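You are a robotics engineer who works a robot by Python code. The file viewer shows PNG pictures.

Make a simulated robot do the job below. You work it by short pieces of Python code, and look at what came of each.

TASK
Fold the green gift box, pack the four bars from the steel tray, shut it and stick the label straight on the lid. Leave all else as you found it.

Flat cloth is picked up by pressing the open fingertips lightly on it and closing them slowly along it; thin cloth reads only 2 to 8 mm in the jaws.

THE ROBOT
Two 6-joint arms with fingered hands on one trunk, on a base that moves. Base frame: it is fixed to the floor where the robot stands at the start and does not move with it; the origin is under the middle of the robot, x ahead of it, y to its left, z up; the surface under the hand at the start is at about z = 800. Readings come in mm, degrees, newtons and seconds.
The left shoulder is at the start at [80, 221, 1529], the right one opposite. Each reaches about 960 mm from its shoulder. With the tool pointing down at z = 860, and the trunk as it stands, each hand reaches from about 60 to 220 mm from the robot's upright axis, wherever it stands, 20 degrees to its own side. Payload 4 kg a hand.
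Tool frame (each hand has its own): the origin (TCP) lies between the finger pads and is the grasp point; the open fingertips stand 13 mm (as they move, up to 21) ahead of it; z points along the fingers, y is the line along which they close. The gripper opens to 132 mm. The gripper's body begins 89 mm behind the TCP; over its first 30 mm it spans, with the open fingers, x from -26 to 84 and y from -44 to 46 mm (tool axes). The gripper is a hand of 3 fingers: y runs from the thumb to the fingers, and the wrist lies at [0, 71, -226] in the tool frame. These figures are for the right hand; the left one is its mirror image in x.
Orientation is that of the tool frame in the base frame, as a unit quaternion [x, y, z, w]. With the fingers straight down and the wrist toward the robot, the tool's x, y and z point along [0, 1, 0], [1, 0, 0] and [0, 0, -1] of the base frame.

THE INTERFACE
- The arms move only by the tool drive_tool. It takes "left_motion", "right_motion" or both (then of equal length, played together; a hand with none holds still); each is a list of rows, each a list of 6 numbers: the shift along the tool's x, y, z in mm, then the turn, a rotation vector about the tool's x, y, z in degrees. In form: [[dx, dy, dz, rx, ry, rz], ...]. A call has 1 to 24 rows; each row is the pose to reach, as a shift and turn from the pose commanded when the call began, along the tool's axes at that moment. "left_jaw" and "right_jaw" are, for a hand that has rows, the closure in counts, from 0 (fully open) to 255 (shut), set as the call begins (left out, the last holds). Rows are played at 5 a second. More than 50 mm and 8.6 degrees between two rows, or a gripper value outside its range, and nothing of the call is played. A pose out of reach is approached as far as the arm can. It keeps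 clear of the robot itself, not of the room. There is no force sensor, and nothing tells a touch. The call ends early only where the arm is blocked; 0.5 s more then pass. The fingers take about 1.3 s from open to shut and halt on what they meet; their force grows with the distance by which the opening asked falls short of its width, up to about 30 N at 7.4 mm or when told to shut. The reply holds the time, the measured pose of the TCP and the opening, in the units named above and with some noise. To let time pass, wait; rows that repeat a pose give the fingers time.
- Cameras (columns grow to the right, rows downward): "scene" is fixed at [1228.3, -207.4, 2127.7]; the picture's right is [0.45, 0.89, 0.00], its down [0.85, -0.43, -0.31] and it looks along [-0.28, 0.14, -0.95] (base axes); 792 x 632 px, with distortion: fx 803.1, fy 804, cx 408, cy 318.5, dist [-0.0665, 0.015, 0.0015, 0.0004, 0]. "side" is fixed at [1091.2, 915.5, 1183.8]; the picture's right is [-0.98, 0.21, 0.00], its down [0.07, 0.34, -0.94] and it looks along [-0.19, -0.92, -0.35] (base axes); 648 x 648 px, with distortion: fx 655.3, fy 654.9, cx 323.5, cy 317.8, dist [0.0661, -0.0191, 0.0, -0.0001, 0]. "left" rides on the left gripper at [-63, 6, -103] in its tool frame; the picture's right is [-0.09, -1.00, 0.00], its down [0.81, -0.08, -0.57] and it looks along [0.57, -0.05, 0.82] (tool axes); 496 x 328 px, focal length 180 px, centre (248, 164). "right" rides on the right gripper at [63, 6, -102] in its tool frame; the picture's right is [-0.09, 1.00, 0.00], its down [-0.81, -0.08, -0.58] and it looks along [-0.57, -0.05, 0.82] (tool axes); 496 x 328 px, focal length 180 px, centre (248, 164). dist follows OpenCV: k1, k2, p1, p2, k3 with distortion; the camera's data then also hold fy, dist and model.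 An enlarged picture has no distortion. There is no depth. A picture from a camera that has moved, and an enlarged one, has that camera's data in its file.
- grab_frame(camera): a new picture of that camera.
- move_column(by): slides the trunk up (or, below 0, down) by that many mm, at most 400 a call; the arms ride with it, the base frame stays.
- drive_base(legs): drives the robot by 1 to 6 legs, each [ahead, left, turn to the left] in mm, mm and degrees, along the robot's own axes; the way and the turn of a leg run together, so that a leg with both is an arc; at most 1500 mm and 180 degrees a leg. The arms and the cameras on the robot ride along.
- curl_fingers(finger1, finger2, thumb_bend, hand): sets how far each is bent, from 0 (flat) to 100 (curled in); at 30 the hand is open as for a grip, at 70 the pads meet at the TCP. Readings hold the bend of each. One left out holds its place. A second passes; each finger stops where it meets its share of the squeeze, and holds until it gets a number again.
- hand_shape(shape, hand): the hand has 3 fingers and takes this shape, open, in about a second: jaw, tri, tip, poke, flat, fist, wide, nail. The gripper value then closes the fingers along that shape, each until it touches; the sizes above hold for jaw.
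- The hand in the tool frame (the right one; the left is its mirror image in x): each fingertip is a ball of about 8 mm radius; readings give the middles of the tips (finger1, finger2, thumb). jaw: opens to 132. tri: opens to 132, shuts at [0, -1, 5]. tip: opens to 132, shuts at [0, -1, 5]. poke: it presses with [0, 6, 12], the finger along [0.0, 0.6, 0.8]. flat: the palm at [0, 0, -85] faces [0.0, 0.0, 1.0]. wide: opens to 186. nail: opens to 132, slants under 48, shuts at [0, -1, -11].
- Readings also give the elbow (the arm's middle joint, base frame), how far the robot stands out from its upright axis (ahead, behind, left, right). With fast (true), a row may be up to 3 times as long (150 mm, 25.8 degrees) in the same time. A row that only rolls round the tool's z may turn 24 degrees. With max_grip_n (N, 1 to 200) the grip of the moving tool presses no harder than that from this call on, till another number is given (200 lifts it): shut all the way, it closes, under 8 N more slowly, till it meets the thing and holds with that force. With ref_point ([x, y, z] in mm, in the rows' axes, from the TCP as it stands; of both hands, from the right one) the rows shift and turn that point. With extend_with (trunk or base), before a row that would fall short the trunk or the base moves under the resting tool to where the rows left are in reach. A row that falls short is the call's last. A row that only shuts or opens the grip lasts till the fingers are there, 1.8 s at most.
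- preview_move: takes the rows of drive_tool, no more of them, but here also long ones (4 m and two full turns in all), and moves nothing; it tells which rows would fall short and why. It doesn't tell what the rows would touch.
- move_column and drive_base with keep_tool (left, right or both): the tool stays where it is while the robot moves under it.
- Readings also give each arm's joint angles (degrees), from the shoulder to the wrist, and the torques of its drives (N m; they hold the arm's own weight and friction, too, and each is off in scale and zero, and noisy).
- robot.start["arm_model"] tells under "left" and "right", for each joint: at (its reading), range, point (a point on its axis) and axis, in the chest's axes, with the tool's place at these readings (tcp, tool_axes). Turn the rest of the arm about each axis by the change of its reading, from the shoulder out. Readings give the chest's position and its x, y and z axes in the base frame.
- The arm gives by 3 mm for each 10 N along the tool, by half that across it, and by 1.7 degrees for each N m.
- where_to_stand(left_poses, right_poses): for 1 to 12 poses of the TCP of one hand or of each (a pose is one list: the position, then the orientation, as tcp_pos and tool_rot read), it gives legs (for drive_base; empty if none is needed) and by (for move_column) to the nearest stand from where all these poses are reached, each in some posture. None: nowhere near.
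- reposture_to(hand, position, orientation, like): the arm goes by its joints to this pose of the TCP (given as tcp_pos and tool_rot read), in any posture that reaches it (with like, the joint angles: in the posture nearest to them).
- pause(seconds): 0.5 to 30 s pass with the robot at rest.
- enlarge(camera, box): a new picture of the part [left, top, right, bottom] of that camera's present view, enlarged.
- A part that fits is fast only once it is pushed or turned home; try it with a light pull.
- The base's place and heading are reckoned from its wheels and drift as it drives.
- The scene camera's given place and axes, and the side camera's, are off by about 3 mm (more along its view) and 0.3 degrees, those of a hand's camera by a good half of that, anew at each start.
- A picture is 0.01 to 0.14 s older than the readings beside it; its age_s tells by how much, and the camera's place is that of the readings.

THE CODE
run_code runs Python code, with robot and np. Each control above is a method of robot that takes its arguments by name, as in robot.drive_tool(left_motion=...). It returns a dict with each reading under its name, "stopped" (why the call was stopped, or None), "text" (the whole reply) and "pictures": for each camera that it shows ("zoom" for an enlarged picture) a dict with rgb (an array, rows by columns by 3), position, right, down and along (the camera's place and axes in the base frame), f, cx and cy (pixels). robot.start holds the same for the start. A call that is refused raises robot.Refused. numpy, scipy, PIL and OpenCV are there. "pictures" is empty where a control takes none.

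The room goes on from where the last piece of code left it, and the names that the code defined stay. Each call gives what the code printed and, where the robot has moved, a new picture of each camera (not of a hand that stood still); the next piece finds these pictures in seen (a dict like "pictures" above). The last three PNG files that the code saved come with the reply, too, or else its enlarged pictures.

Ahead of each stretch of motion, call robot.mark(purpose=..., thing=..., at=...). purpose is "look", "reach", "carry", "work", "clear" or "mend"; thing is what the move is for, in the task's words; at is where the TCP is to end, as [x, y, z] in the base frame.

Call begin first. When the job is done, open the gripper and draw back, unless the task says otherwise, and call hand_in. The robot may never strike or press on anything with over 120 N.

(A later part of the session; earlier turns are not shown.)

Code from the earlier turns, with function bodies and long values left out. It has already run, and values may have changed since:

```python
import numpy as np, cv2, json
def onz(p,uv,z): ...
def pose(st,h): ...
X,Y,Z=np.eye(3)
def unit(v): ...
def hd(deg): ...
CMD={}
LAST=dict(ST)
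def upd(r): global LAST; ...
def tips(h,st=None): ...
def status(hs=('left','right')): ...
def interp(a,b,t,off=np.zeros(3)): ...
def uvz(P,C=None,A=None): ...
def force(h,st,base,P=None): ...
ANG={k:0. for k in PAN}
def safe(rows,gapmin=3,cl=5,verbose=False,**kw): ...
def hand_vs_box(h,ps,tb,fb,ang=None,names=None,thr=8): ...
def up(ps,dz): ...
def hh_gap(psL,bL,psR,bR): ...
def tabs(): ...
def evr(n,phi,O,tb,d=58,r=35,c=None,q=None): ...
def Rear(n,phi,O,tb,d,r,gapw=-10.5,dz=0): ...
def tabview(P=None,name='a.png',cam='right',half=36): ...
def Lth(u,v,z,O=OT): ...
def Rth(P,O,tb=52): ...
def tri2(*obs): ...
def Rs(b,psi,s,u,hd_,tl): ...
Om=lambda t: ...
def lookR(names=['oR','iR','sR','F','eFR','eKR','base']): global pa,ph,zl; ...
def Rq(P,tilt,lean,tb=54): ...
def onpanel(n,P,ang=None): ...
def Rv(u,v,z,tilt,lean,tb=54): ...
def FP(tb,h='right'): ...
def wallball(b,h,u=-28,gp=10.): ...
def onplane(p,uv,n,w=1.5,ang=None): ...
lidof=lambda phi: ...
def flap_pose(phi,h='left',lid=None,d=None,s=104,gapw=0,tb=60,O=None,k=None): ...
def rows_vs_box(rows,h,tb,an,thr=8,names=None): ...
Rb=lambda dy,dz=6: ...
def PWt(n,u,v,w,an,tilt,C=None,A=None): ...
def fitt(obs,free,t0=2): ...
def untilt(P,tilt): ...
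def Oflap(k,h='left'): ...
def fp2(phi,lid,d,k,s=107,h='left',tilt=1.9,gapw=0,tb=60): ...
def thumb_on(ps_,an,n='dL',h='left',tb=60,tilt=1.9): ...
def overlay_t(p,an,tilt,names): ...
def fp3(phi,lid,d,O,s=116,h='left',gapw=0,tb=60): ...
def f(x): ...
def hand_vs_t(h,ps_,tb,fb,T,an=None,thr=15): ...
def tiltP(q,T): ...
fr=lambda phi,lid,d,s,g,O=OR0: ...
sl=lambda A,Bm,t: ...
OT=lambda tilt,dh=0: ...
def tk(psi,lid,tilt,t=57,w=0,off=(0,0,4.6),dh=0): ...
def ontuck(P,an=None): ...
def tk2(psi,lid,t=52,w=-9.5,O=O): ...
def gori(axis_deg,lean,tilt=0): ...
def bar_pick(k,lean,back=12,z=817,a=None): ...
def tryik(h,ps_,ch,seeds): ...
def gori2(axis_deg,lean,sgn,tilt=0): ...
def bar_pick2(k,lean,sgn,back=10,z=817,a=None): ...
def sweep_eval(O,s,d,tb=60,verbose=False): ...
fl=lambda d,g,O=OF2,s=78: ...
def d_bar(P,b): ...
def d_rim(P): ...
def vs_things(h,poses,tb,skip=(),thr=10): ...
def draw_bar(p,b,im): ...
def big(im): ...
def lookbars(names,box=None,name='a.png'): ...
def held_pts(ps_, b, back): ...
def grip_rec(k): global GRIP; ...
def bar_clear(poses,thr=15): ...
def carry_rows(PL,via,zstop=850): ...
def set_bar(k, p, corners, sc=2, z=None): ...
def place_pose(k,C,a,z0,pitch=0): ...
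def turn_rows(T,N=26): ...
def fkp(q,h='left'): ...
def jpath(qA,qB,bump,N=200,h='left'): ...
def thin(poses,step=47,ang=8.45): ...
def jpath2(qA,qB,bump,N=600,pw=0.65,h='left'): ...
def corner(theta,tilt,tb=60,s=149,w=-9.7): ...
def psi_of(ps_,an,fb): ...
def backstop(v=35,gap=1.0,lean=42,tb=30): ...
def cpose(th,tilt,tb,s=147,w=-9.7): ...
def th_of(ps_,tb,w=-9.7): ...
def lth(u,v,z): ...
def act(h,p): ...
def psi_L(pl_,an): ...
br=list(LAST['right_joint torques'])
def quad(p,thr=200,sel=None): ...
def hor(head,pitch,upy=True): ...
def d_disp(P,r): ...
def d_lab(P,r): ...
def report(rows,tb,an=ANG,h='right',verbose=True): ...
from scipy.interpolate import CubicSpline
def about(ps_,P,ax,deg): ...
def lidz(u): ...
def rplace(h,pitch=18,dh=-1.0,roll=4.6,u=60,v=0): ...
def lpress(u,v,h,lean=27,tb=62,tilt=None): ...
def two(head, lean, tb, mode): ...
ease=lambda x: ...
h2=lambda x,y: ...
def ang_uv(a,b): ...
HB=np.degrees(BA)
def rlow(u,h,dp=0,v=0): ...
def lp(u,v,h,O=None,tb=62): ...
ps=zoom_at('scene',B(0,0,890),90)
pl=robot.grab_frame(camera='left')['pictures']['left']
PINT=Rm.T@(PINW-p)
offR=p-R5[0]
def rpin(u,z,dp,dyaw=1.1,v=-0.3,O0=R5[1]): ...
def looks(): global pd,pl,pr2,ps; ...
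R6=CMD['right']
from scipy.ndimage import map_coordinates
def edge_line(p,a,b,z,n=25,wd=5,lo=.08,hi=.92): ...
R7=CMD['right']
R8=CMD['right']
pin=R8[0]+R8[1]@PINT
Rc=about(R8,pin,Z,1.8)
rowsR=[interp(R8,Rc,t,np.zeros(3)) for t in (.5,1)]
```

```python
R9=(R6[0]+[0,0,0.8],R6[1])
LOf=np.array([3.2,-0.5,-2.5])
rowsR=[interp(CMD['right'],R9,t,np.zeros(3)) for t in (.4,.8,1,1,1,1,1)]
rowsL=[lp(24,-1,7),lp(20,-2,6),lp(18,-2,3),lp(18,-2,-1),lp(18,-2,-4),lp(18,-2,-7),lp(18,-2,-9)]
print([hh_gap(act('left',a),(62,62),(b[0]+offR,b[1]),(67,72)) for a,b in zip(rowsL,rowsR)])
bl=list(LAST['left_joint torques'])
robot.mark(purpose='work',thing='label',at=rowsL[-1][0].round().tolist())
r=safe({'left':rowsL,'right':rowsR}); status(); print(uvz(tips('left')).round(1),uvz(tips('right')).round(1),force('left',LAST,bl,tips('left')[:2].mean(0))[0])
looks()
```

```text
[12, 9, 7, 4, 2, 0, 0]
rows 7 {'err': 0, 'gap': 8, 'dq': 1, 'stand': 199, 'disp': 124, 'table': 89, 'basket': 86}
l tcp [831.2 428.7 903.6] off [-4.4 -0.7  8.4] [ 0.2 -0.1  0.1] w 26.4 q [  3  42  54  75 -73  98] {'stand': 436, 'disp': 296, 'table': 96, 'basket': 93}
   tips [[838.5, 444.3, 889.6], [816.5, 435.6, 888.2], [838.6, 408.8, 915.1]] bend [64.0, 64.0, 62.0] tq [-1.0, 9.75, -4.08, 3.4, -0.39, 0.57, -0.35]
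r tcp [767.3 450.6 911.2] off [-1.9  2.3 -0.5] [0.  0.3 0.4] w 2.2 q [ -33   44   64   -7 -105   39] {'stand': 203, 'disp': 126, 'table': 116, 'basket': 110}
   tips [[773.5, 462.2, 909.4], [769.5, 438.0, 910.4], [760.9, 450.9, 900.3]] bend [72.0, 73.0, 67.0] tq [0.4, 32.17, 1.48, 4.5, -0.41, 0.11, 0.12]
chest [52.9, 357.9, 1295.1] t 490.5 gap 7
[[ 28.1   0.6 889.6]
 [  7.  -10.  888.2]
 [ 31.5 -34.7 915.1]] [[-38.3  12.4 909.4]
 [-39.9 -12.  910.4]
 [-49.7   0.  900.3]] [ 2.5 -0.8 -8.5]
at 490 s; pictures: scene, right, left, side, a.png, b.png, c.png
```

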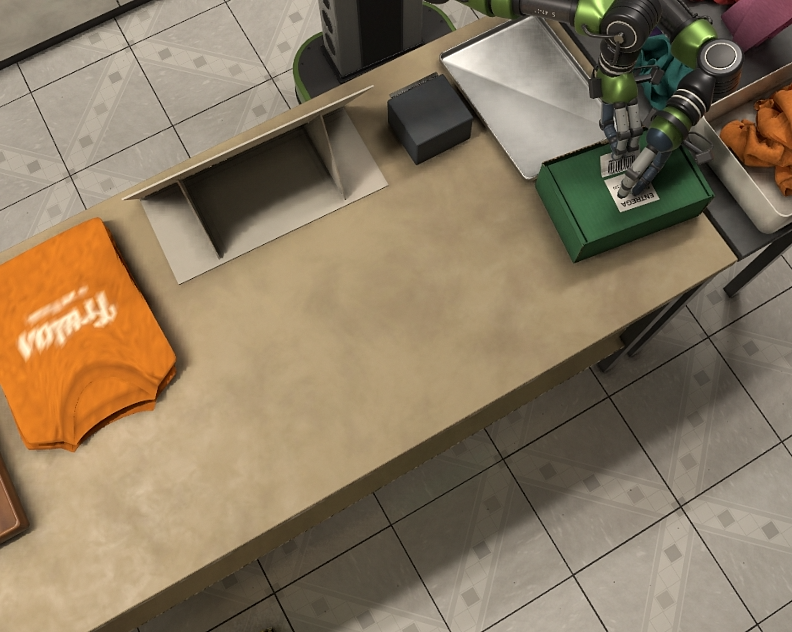

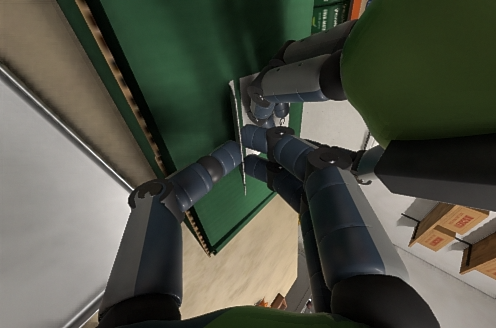

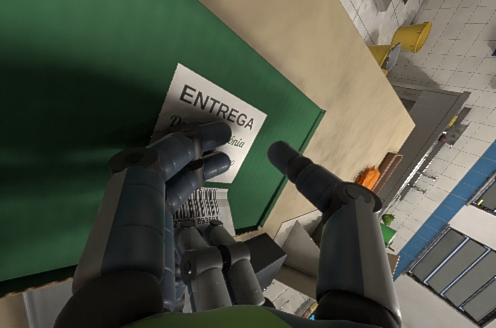

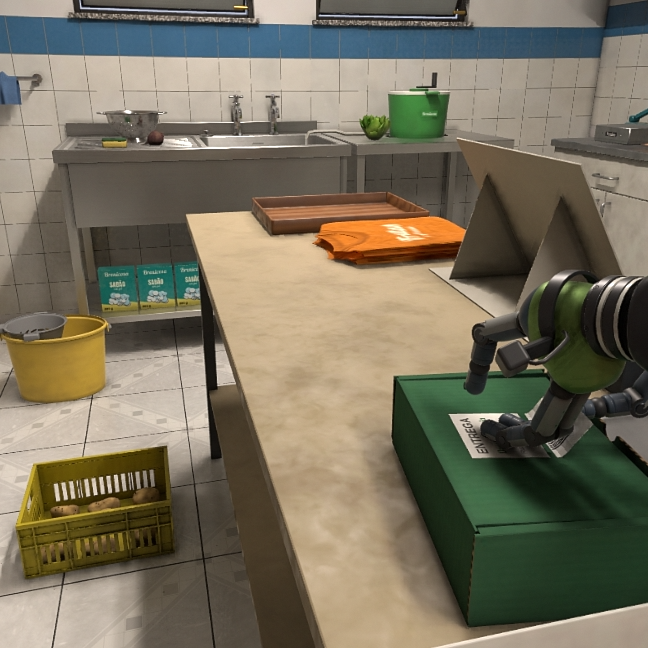

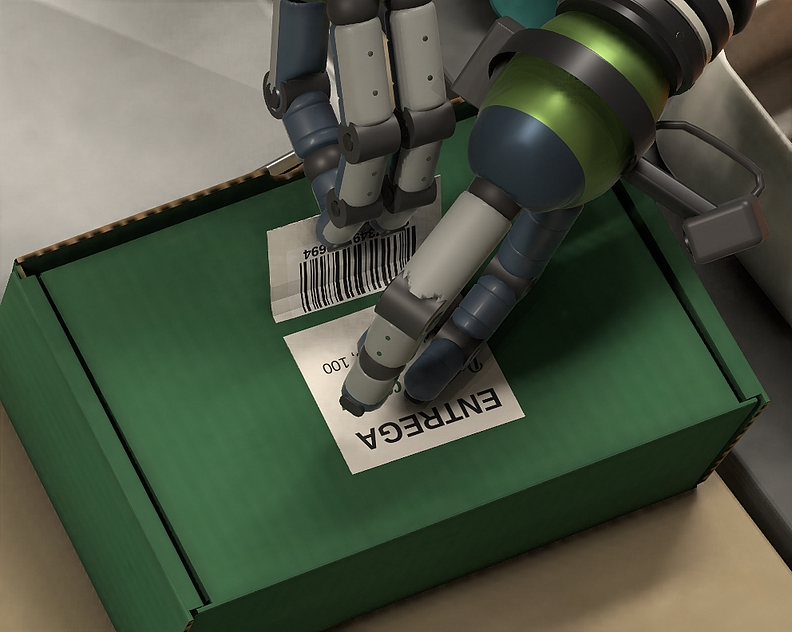

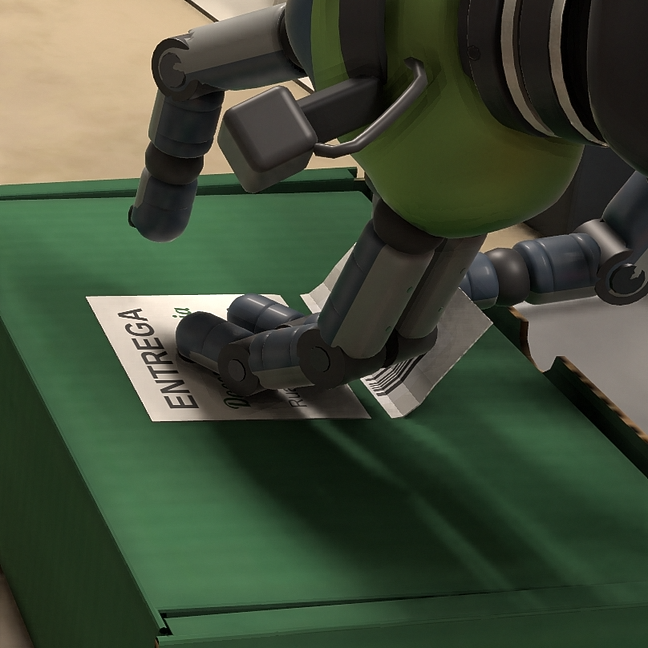

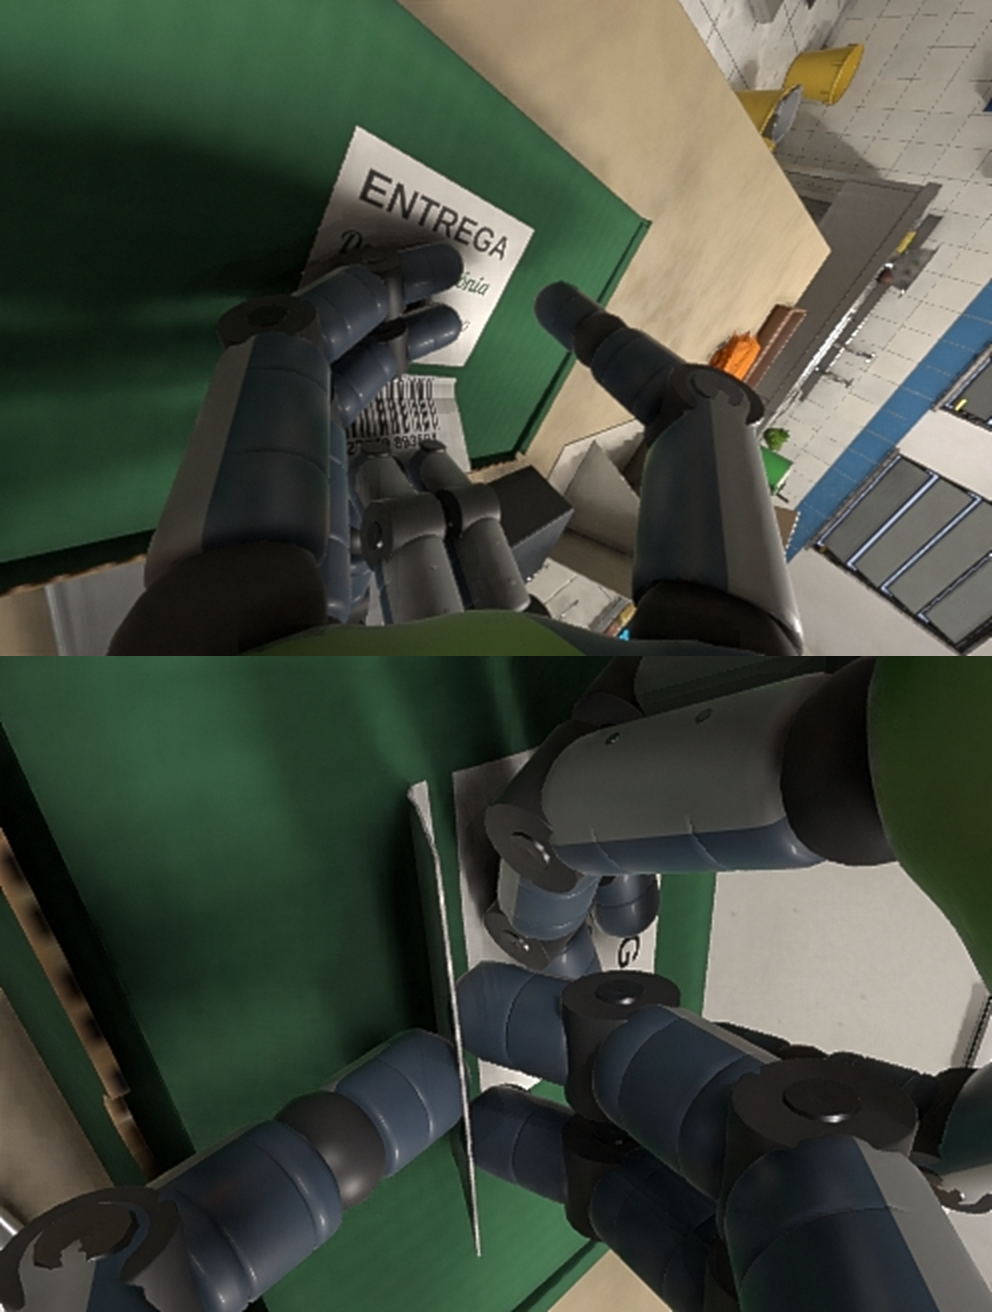

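```python
print(hh_gap(pose(LAST,'left'),(62,64),pose(LAST,'right'),(60,71)),hand_vs_box('right',pose(LAST,'right'),60,71,ANG,thr=15,names=['lid','F']))
robot.mark(purpose='clear',thing='label',at=pose(LAST,'right')[0].round().tolist())
r=upd(robot.curl_fingers(finger1=71,finger2=71,thumb_bend=60,hand='right')); status(); print(uvz(tips('right')).round(1))
looks()
```

```text
1 {'thumb/lid': 4, 'thumb/F': 7}
l tcp [829.8 428.4 903.9] off [-5.8 -1.   8.7] [ 0.  -0.3  0.1] w 26.3 q [  3  42  54  76 -73  98] {'stand': 436, 'disp': 297, 'table': 98, 'basket': 94}
   tips [[836.8, 445.6, 887.8], [814.7, 438.0, 887.1], [837.2, 408.5, 915.4]] bend [62.0, 62.0, 62.0] tq [-0.28, 8.65, -4.17, 1.49, -1.06, 0.24, -0.37]
r tcp [767.7 450.3 913.9] off [-1.5  2.   2.2] [0.1 0.4 0.4] w 18.9 q [ -33   44   64   -6 -105   39] {'stand': 203, 'disp': 126, 'table': 117, 'basket': 112}
   tips [[775.7, 461.2, 912.7], [771.2, 437.7, 914.2], [751.7, 451.1, 891.4]] bend [71.0, 72.0, 59.0] tq [1.68, 29.85, 1.75, 4.25, -0.59, 0.3, 0.1]
chest [53.2, 357.5, 1294.5] t 491.9 gap 8
[[-36.   11.7 912.7]
 [-38.3 -12.2 914.2]
 [-58.9  -0.6 891.4]]
at 492 s; pictures: scene, right, side, a.png, b.png, c.png
```

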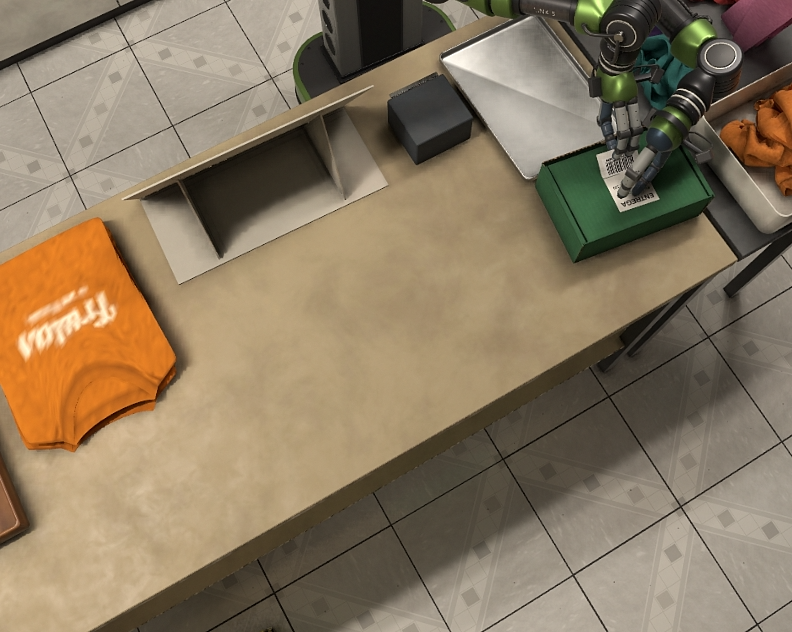

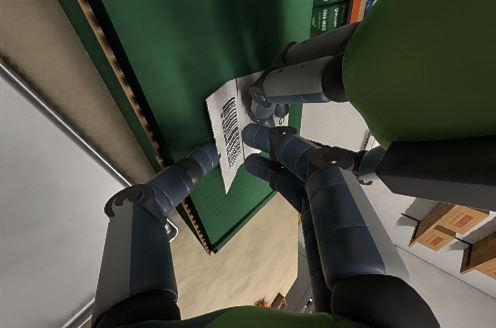

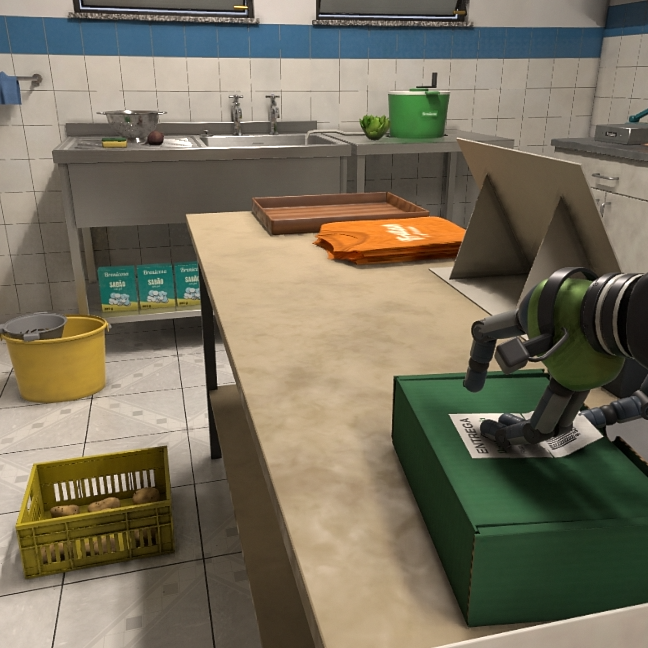

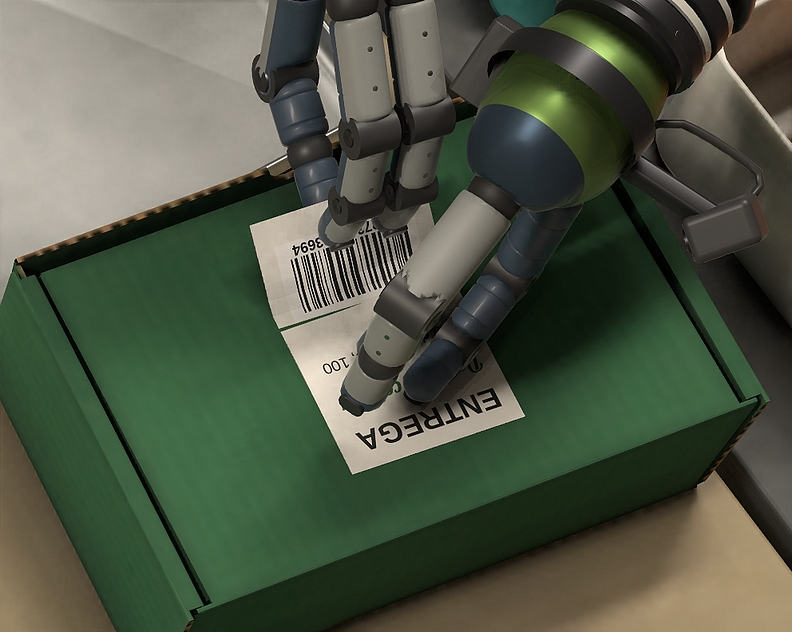

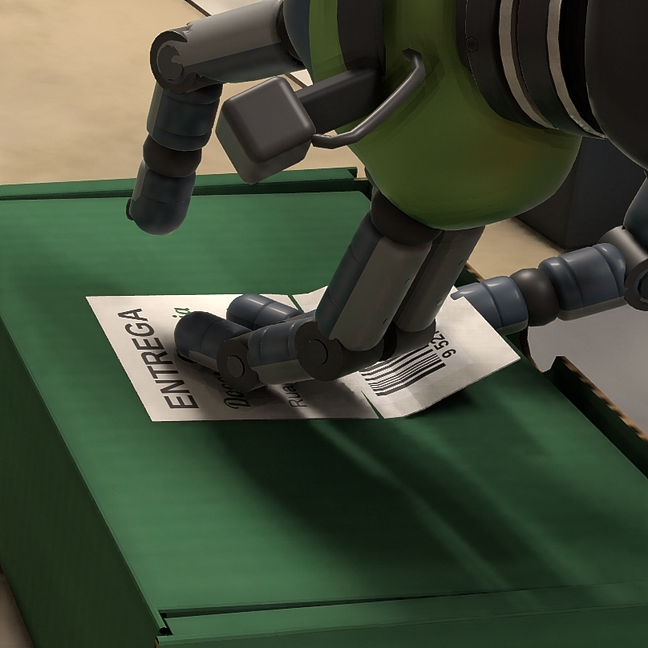

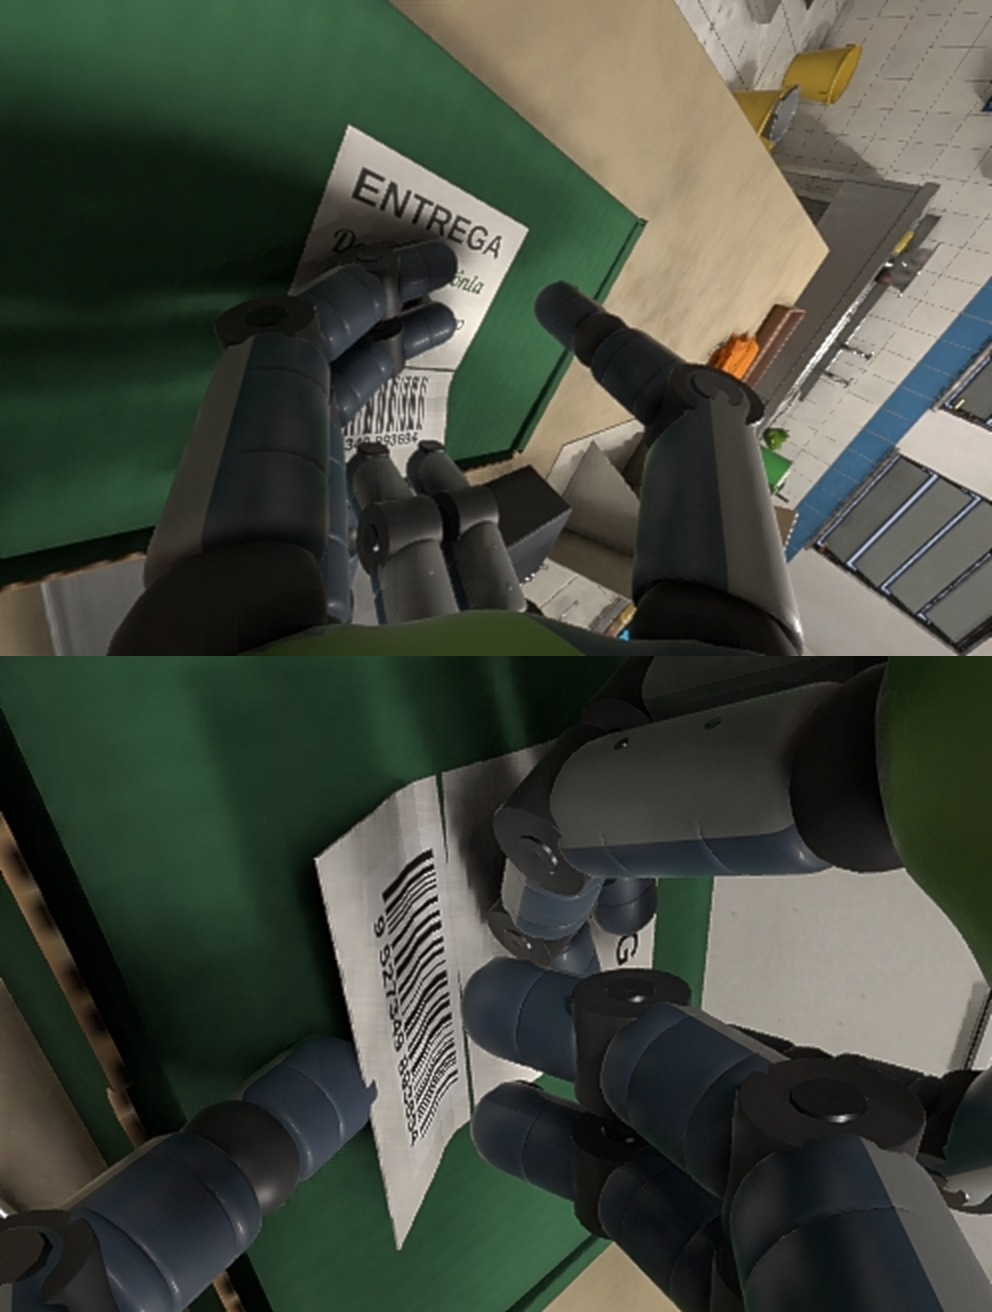

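```python
Ra=CMD['right']; bk=-hd(HB); br=list(LAST['right_joint torques'])
rowsR=[(Ra[0]+bk*2+[0,0,1.5],Ra[1]),(Ra[0]+bk*4+[0,0,3],Ra[1]),(Ra[0]+bk*6.5+[0,0,3.5],Ra[1]),(Ra[0]+bk*9+[0,0,3.5],Ra[1])]
robot.mark(purpose='clear',thing='label',at=rowsR[-1][0].round().tolist())
r=safe({'right':rowsR}); status(); print(uvz(tips('right')).round(1),force('right',LAST,br)[0])
looks()
```

```text
rows 4 {'err': 0, 'gap': 8, 'dq': 0, 'stand': 202, 'disp': 122, 'table': 118, 'basket': 114}
l tcp [831.  428.8 905.7] off [-4.6 -0.6 10.5] [ 0.  -0.3  0.1] w 27.0 q [  2  42  53  76 -73  98] {'stand': 435, 'disp': 296, 'table': 98, 'basket': 95}
   tips [[837.4, 446.7, 888.7], [816.1, 438.0, 887.4], [838.4, 408.9, 917.2]] bend [61.0, 62.0, 62.0] tq [-0.05, 6.55, -3.99, 1.99, -1.62, 0.02, -0.33]
r tcp [760.1 451.1 914.9] off [-0.1  2.  -0.3] [0.1 0.4 0.4] w 18.4 q [ -33   43   67   -7 -106   40] {'stand': 203, 'disp': 122, 'table': 118, 'basket': 112}
   tips [[768.2, 462.8, 915.5], [765.5, 438.5, 917.0], [745.8, 451.9, 894.1]] bend [71.0, 71.0, 60.0] tq [0.62, 30.28, 1.63, 4.28, -0.33, 0.36, 0.07]
chest [53.4, 357.1, 1294.4] t 494.1 gap 12
[[-43.6  12.6 915.5]
 [-44.  -11.9 917. ]
 [-64.9  -0.4 894.1]] [-0.6  1.   0.4]
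at 494 s; pictures: scene, right, side, a.png, b.png, c.png
```

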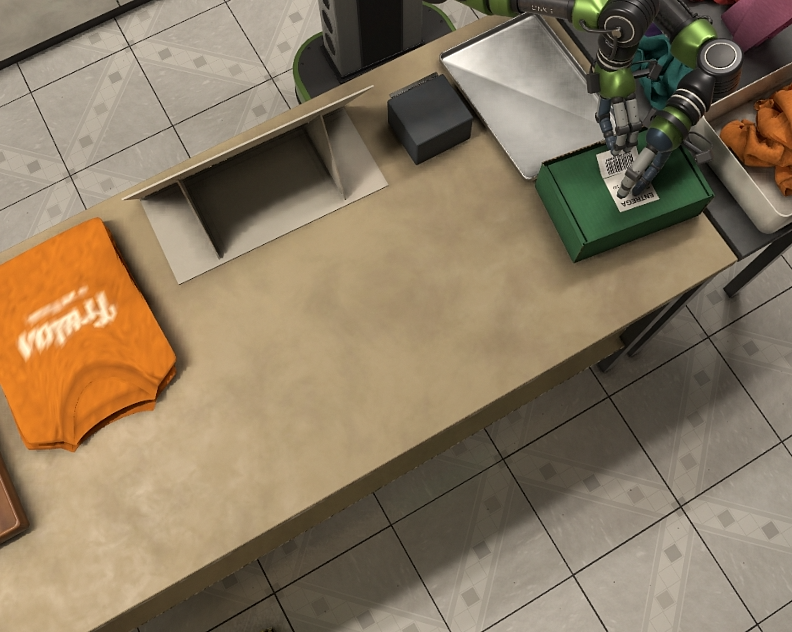

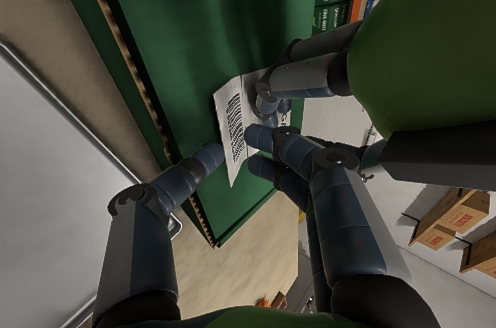

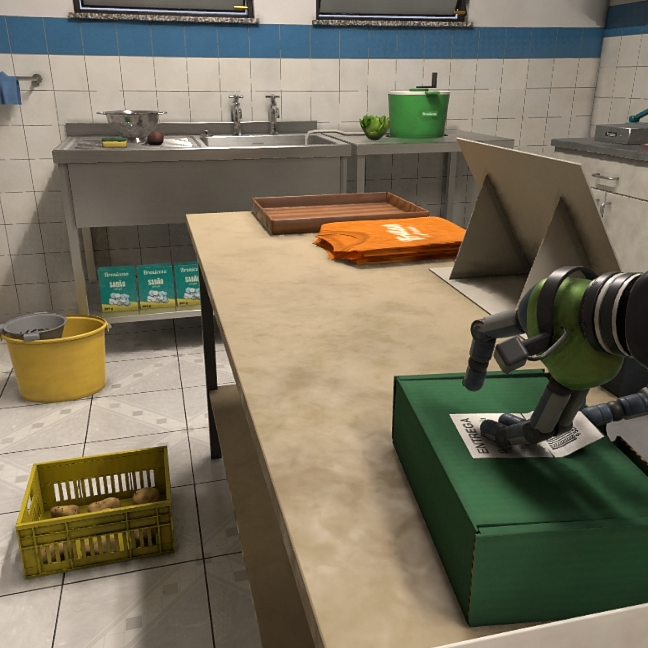

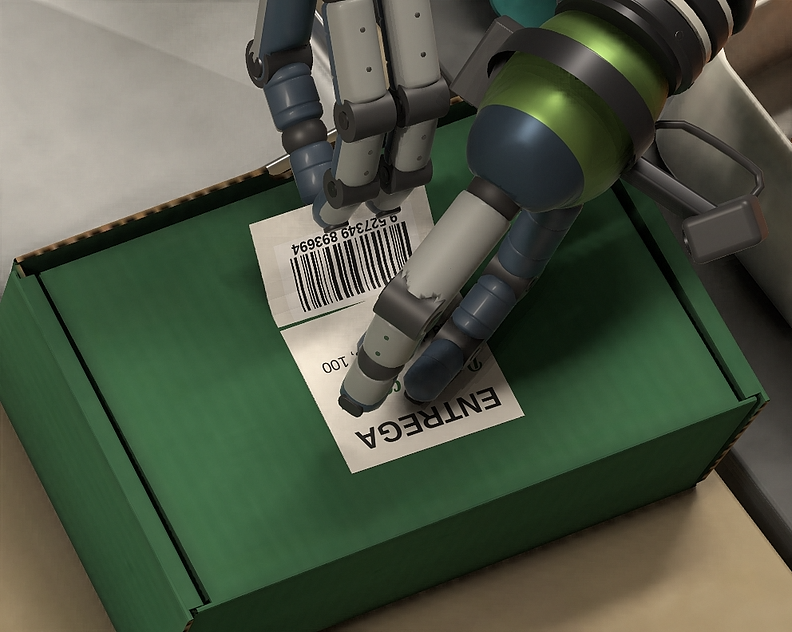

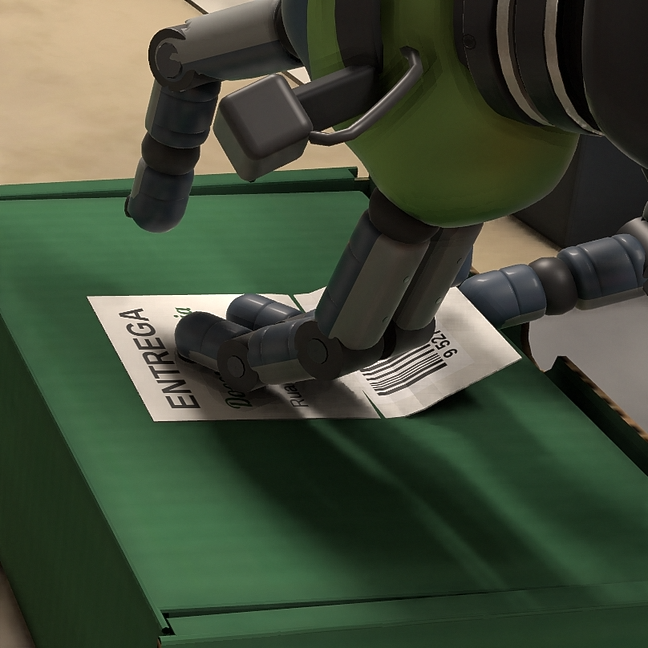

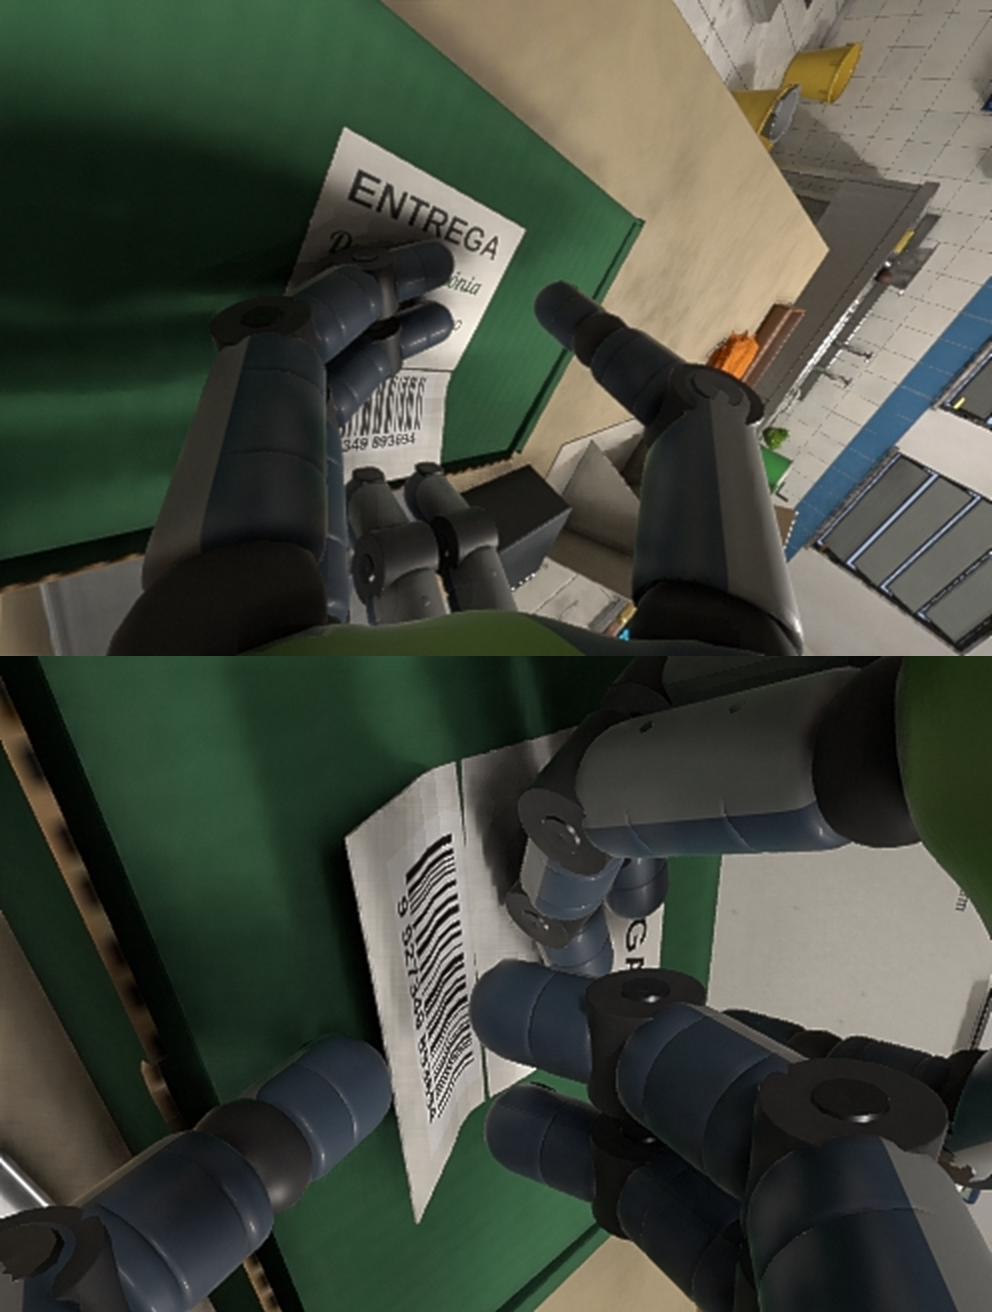

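```python
Rb=CMD['right']
rowsR=[(Rb[0]+bk*4+[0,0,.5],Rb[1]),(Rb[0]+bk*9+[0,0,1.5],Rb[1]),(Rb[0]+bk*15+[0,0,4],Rb[1])]
robot.mark(purpose='clear',thing='label',at=rowsR[-1][0].round().tolist())
r=safe({'right':rowsR}); status(); print(uvz(tips('right')).round(1),force('right',LAST,br)[0])
looks()
```

```text
rows 3 {'err': 0, 'gap': 15, 'dq': 1, 'stand': 203, 'disp': 116, 'table': 121, 'basket': 116}
l tcp [831.  428.8 905.7] off [-4.6 -0.6 10.5] [ 0.  -0.3  0.1] w 27.0 q [  2  42  53  76 -73  98] {'stand': 435, 'disp': 297, 'table': 98, 'basket': 95}
   tips [[837.4, 446.7, 888.7], [816.1, 438.0, 887.4], [838.4, 408.9, 917.2]] bend [62.0, 62.0, 62.0] tq [0.9, 7.45, -4.17, 1.36, -1.57, 0.0, -0.39]
r tcp [744.6 452.9 918.3] off [-0.7  2.4 -0.9] [0.  0.3 0.3] w 18.4 q [ -34   41   71   -7 -109   40] {'stand': 205, 'disp': 116, 'table': 123, 'basket': 116}
   tips [[752.7, 464.6, 918.9], [750.0, 440.3, 920.4], [730.3, 453.7, 897.5]] bend [71.0, 71.0, 60.0] tq [0.17, 29.14, 1.6, 4.68, -0.39, 0.19, 0.1]
chest [53.4, 357.1, 1294.4] t 495.2 gap 22
[[-59.2  12.9 918.9]
 [-59.6 -11.6 920.4]
 [-80.5  -0.1 897.5]] [-1.4  0.6  0.8]
at 495 s; pictures: scene, right, side, a.png, b.png, c.png
```

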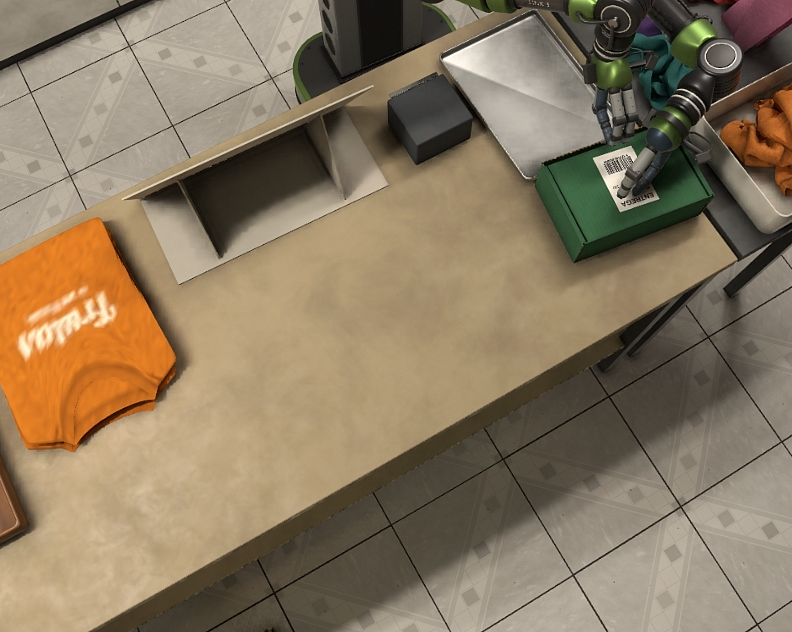

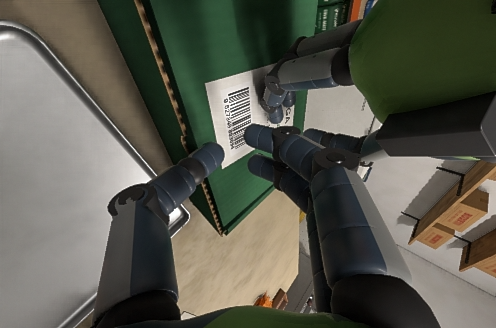

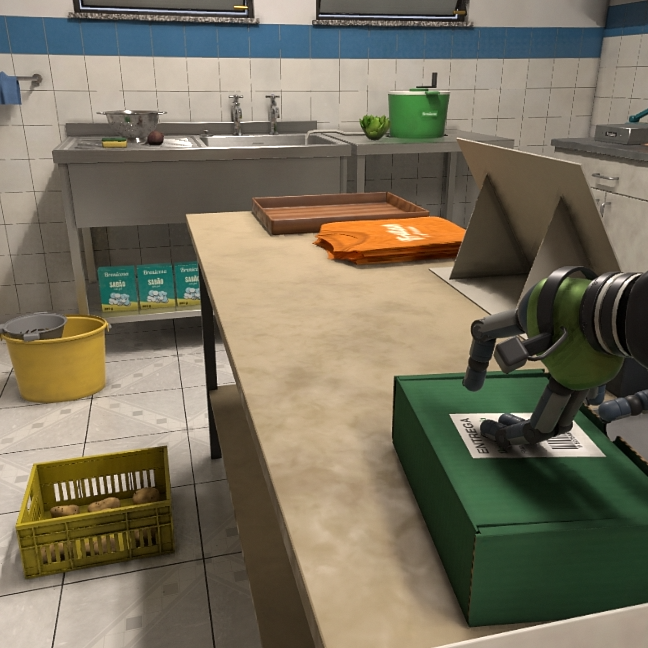

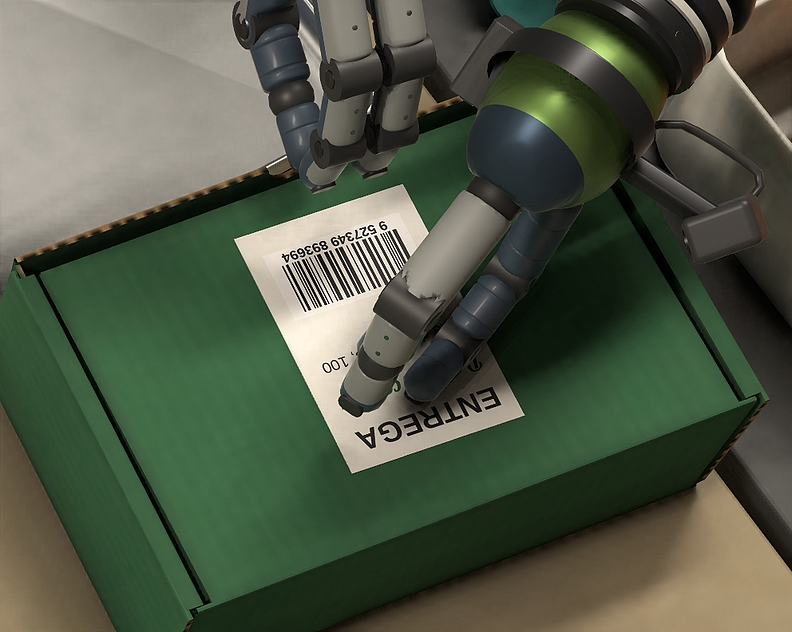

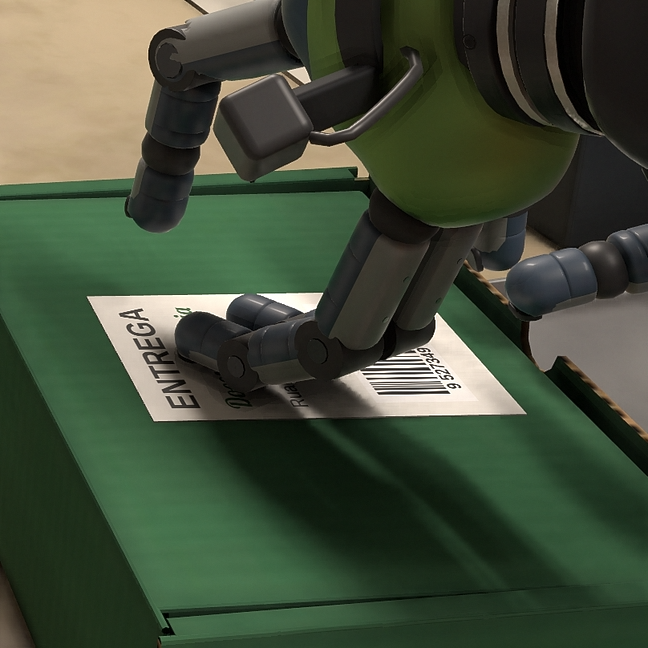

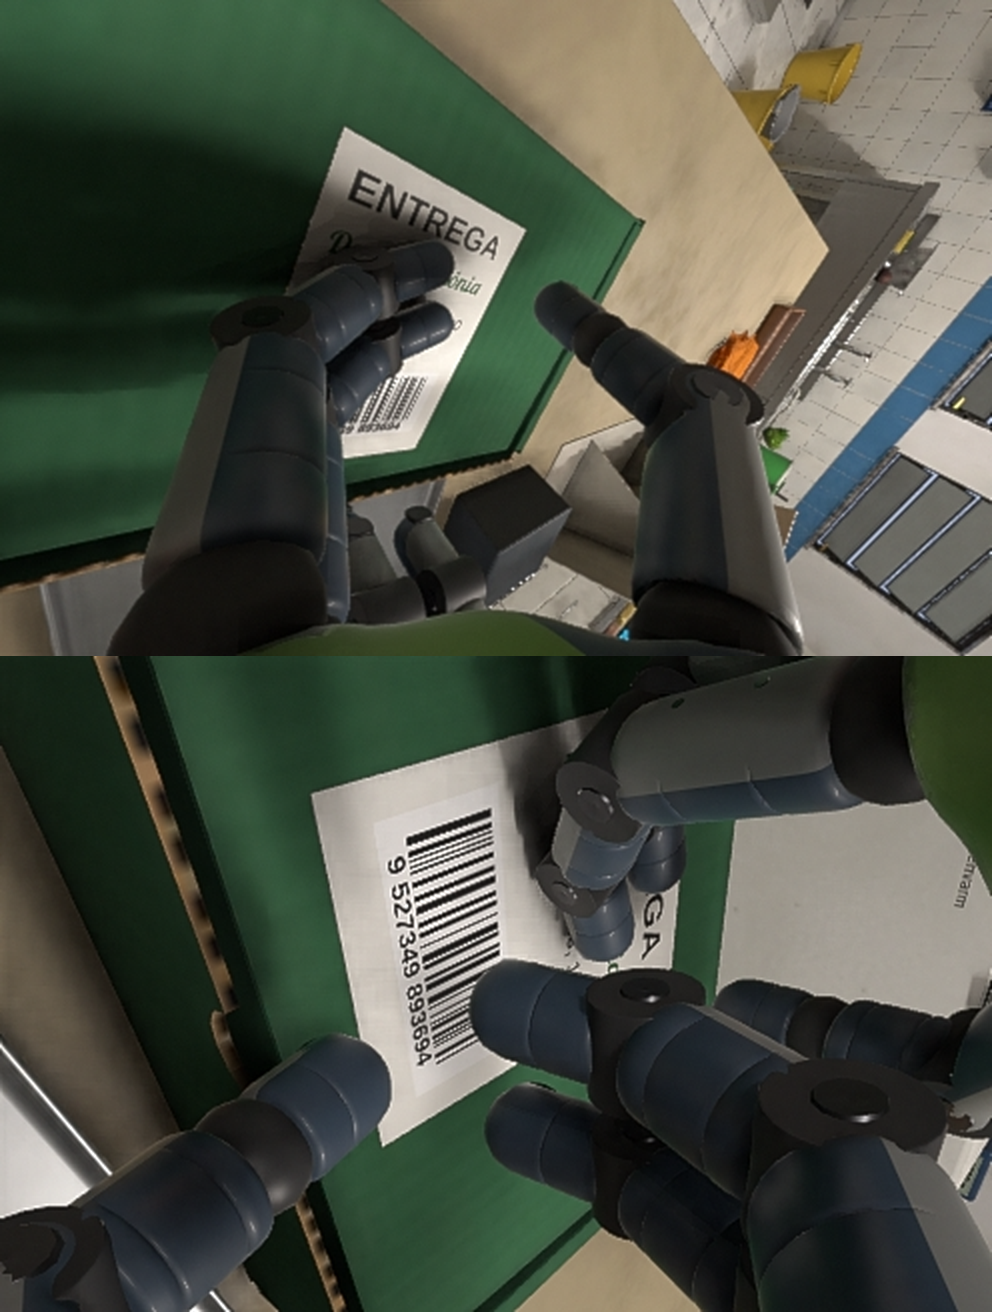

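```python
Rc=CMD['right']; RREST=(np.array([600,285,990.]),hor(8,22))
spR=CubicSpline([0,.3,.65,1],np.array([Rc[0],[700,425,950],[645,350,980],RREST[0]]),bc_type='natural')
tR=[.08,.2,.33,.46,.58,.68,.77,.85,.92,.97,1]
allR=[(spR(t),sl(Rc[1],RREST[1],t)) for t in tR]
H=-4.5
pathL=[(17,-1,-6),(12,6,H),(2,15,H),(-12,19,H),(-26,19,H),(-39,17,H)]
rowsL=[lp(*x) for x in pathL]; rowsR=allR[:6]
print([hh_gap(up(act('left',a),4),(62,62),b,(60,71)) for a,b in zip(rowsL,rowsR)],[hand_vs_box('right',p_,60,71,ANG,thr=12,names=['lid','F']) for p_ in rowsR],[hand_vs_box('left',up(act('left',a),4),62,62,ANG,thr=6,names=['F','sL']) for a in rowsL])
robot.mark(purpose='work',thing='label',at=rowsL[-1][0].round().tolist())
r=safe({'left':rowsL,'right':rowsR}); status(); print(uvz(tips('left')).round(1),force('left',LAST,bl,tips('left')[:2].mean(0))[0])
looks()
```

```text
[21, 41, 67, 95, 124, 138] [{}, {}, {}, {}, {}, {}] [{}, {}, {}, {}, {}, {}]
rows 6 {'err': 3.6, 'gap': 29, 'dq': 10, 'stand': 186, 'disp': 96, 'table': 88, 'basket': 69}
 0 | l e 0.0 dq  3 [  3  44  50  76 -73  96] [440, 300, 92, 88] | r e 0.0 dq  6 [ -34   38   77   -8 -111   39] [201, 107, 130, 127] gap 29
 1 | l e 0.0 dq  2 [  3  43  52  76 -74  97] [444, 302, 93, 88] | r e 0.0 dq  9 [ -35   34   86   -9 -113   36] [198, 98, 120, 141] gap 45
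 2 | l e 0.0 dq  3 [  4  41  55  76 -75  98] [447, 303, 93, 87] | r e 0.0 dq 10 [ -35   29   96  -10 -114   33] [193, 96, 103, 161] gap 72
 3 | l e 0.0 dq  5 [  5  38  60  75 -76 100] [445, 298, 92, 86] | r e 2.4 dq 10 [ -34   23  106  -11 -115   29] [188, 101, 91, 186] gap 107
 4 | l e 0.0 dq  5 [  5  35  65  75 -77 102] [440, 290, 92, 80] | r e 3.6 dq  9 [ -32   18  114  -11 -115   25] [186, 112, 88, 212] gap 137
 5 | l e 0.0 dq  4 [  5  33  69  75 -77 104] [434, 282, 92, 69] | r e 2.3 dq  6 [ -30   14  121  -11 -115   21] [188, 121, 91, 234] gap 161
rows 6 {'err': 3.6, 'gap': 29, 'dq': 10, 'stand': 186, 'disp': 96, 'table': 88, 'basket': 69}
Traceback (most recent call last):
  File "code348", line 10, in <module>
    r=safe({'left':rowsL,'right':rowsR}); status(); print(uvz(tips('left')).round(1),force('left',LAST,bl,tips('left')[:2].mean(0))[0])
  File "code40", line 6, in safe
    raise RuntimeError('NOT PLAYED')
RuntimeError: NOT PLAYED
at 495 s; pictures: none, as the robot has not moved
```

```python
RREST=(np.array([600,285,990.]),hor(8,12))
allR=[(spR(t),sl(Rc[1],RREST[1],min(1,t*1.25))) for t in tR]; rowsR=allR[:6]
print([hh_gap(up(act('left',a),4),(62,62),b,(60,71)) for a,b in zip(rowsL,rowsR)],[hand_vs_box('right',p_,60,71,ANG,thr=12,names=['lid','F']) for p_ in rowsR])
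assert all(min(list(hand_vs_box('right',p_,60,71,ANG,thr=12,names=['lid','F']).values())+[99])>5 for p_ in rowsR)
r=safe({'left':rowsL,'right':rowsR}); status(); print(uvz(tips('left')).round(1),force('left',LAST,bl,tips('left')[:2].mean(0))[0])
looks()
```

```text
[22, 43, 68, 98, 124, 139] [{}, {}, {}, {}, {}, {}]
rows 6 {'err': 0, 'gap': 30, 'dq': 10, 'stand': 192, 'disp': 97, 'table': 90, 'basket': 69}
l tcp [776.4 455.7 904.5] off [-4.2  2.1  6.4] [ 0.1 -0.2 -0. ] w 27.2 q [  6  32  71  74 -78 104] {'stand': 433, 'disp': 282, 'table': 96, 'basket': 66}
   tips [[783.1, 474.5, 886.7], [761.5, 463.9, 885.5], [783.8, 435.8, 916.0]] bend [61.0, 61.0, 62.0] tq [0.19, 8.51, -4.12, 2.62, -0.4, -0.05, -0.18]
r tcp [638.7 343.9 982.7] off [-2.   0.4  1.1] [-0.1  0.2  0.3] w 18.5 q [-31   6 124 -14 -99  20] {'stand': 204, 'disp': 104, 'table': 114, 'basket': 226}
   tips [[642.5, 357.0, 986.7], [645.5, 332.7, 987.2], [635.4, 343.4, 957.7]] bend [71.0, 71.0, 60.0] tq [0.85, 14.97, 1.68, 4.24, -0.31, 0.88, 0.04]
chest [53.5, 357.2, 1294.4] t 497.0 gap 163
[[-29.8  25.6 886.7]
 [-50.4  13.  885.5]
 [-25.6 -12.9 916. ]] [ 0.1  0.1 -8.7]
at 497 s; pictures: scene, right, left, side, a.png, b.png, c.png
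```

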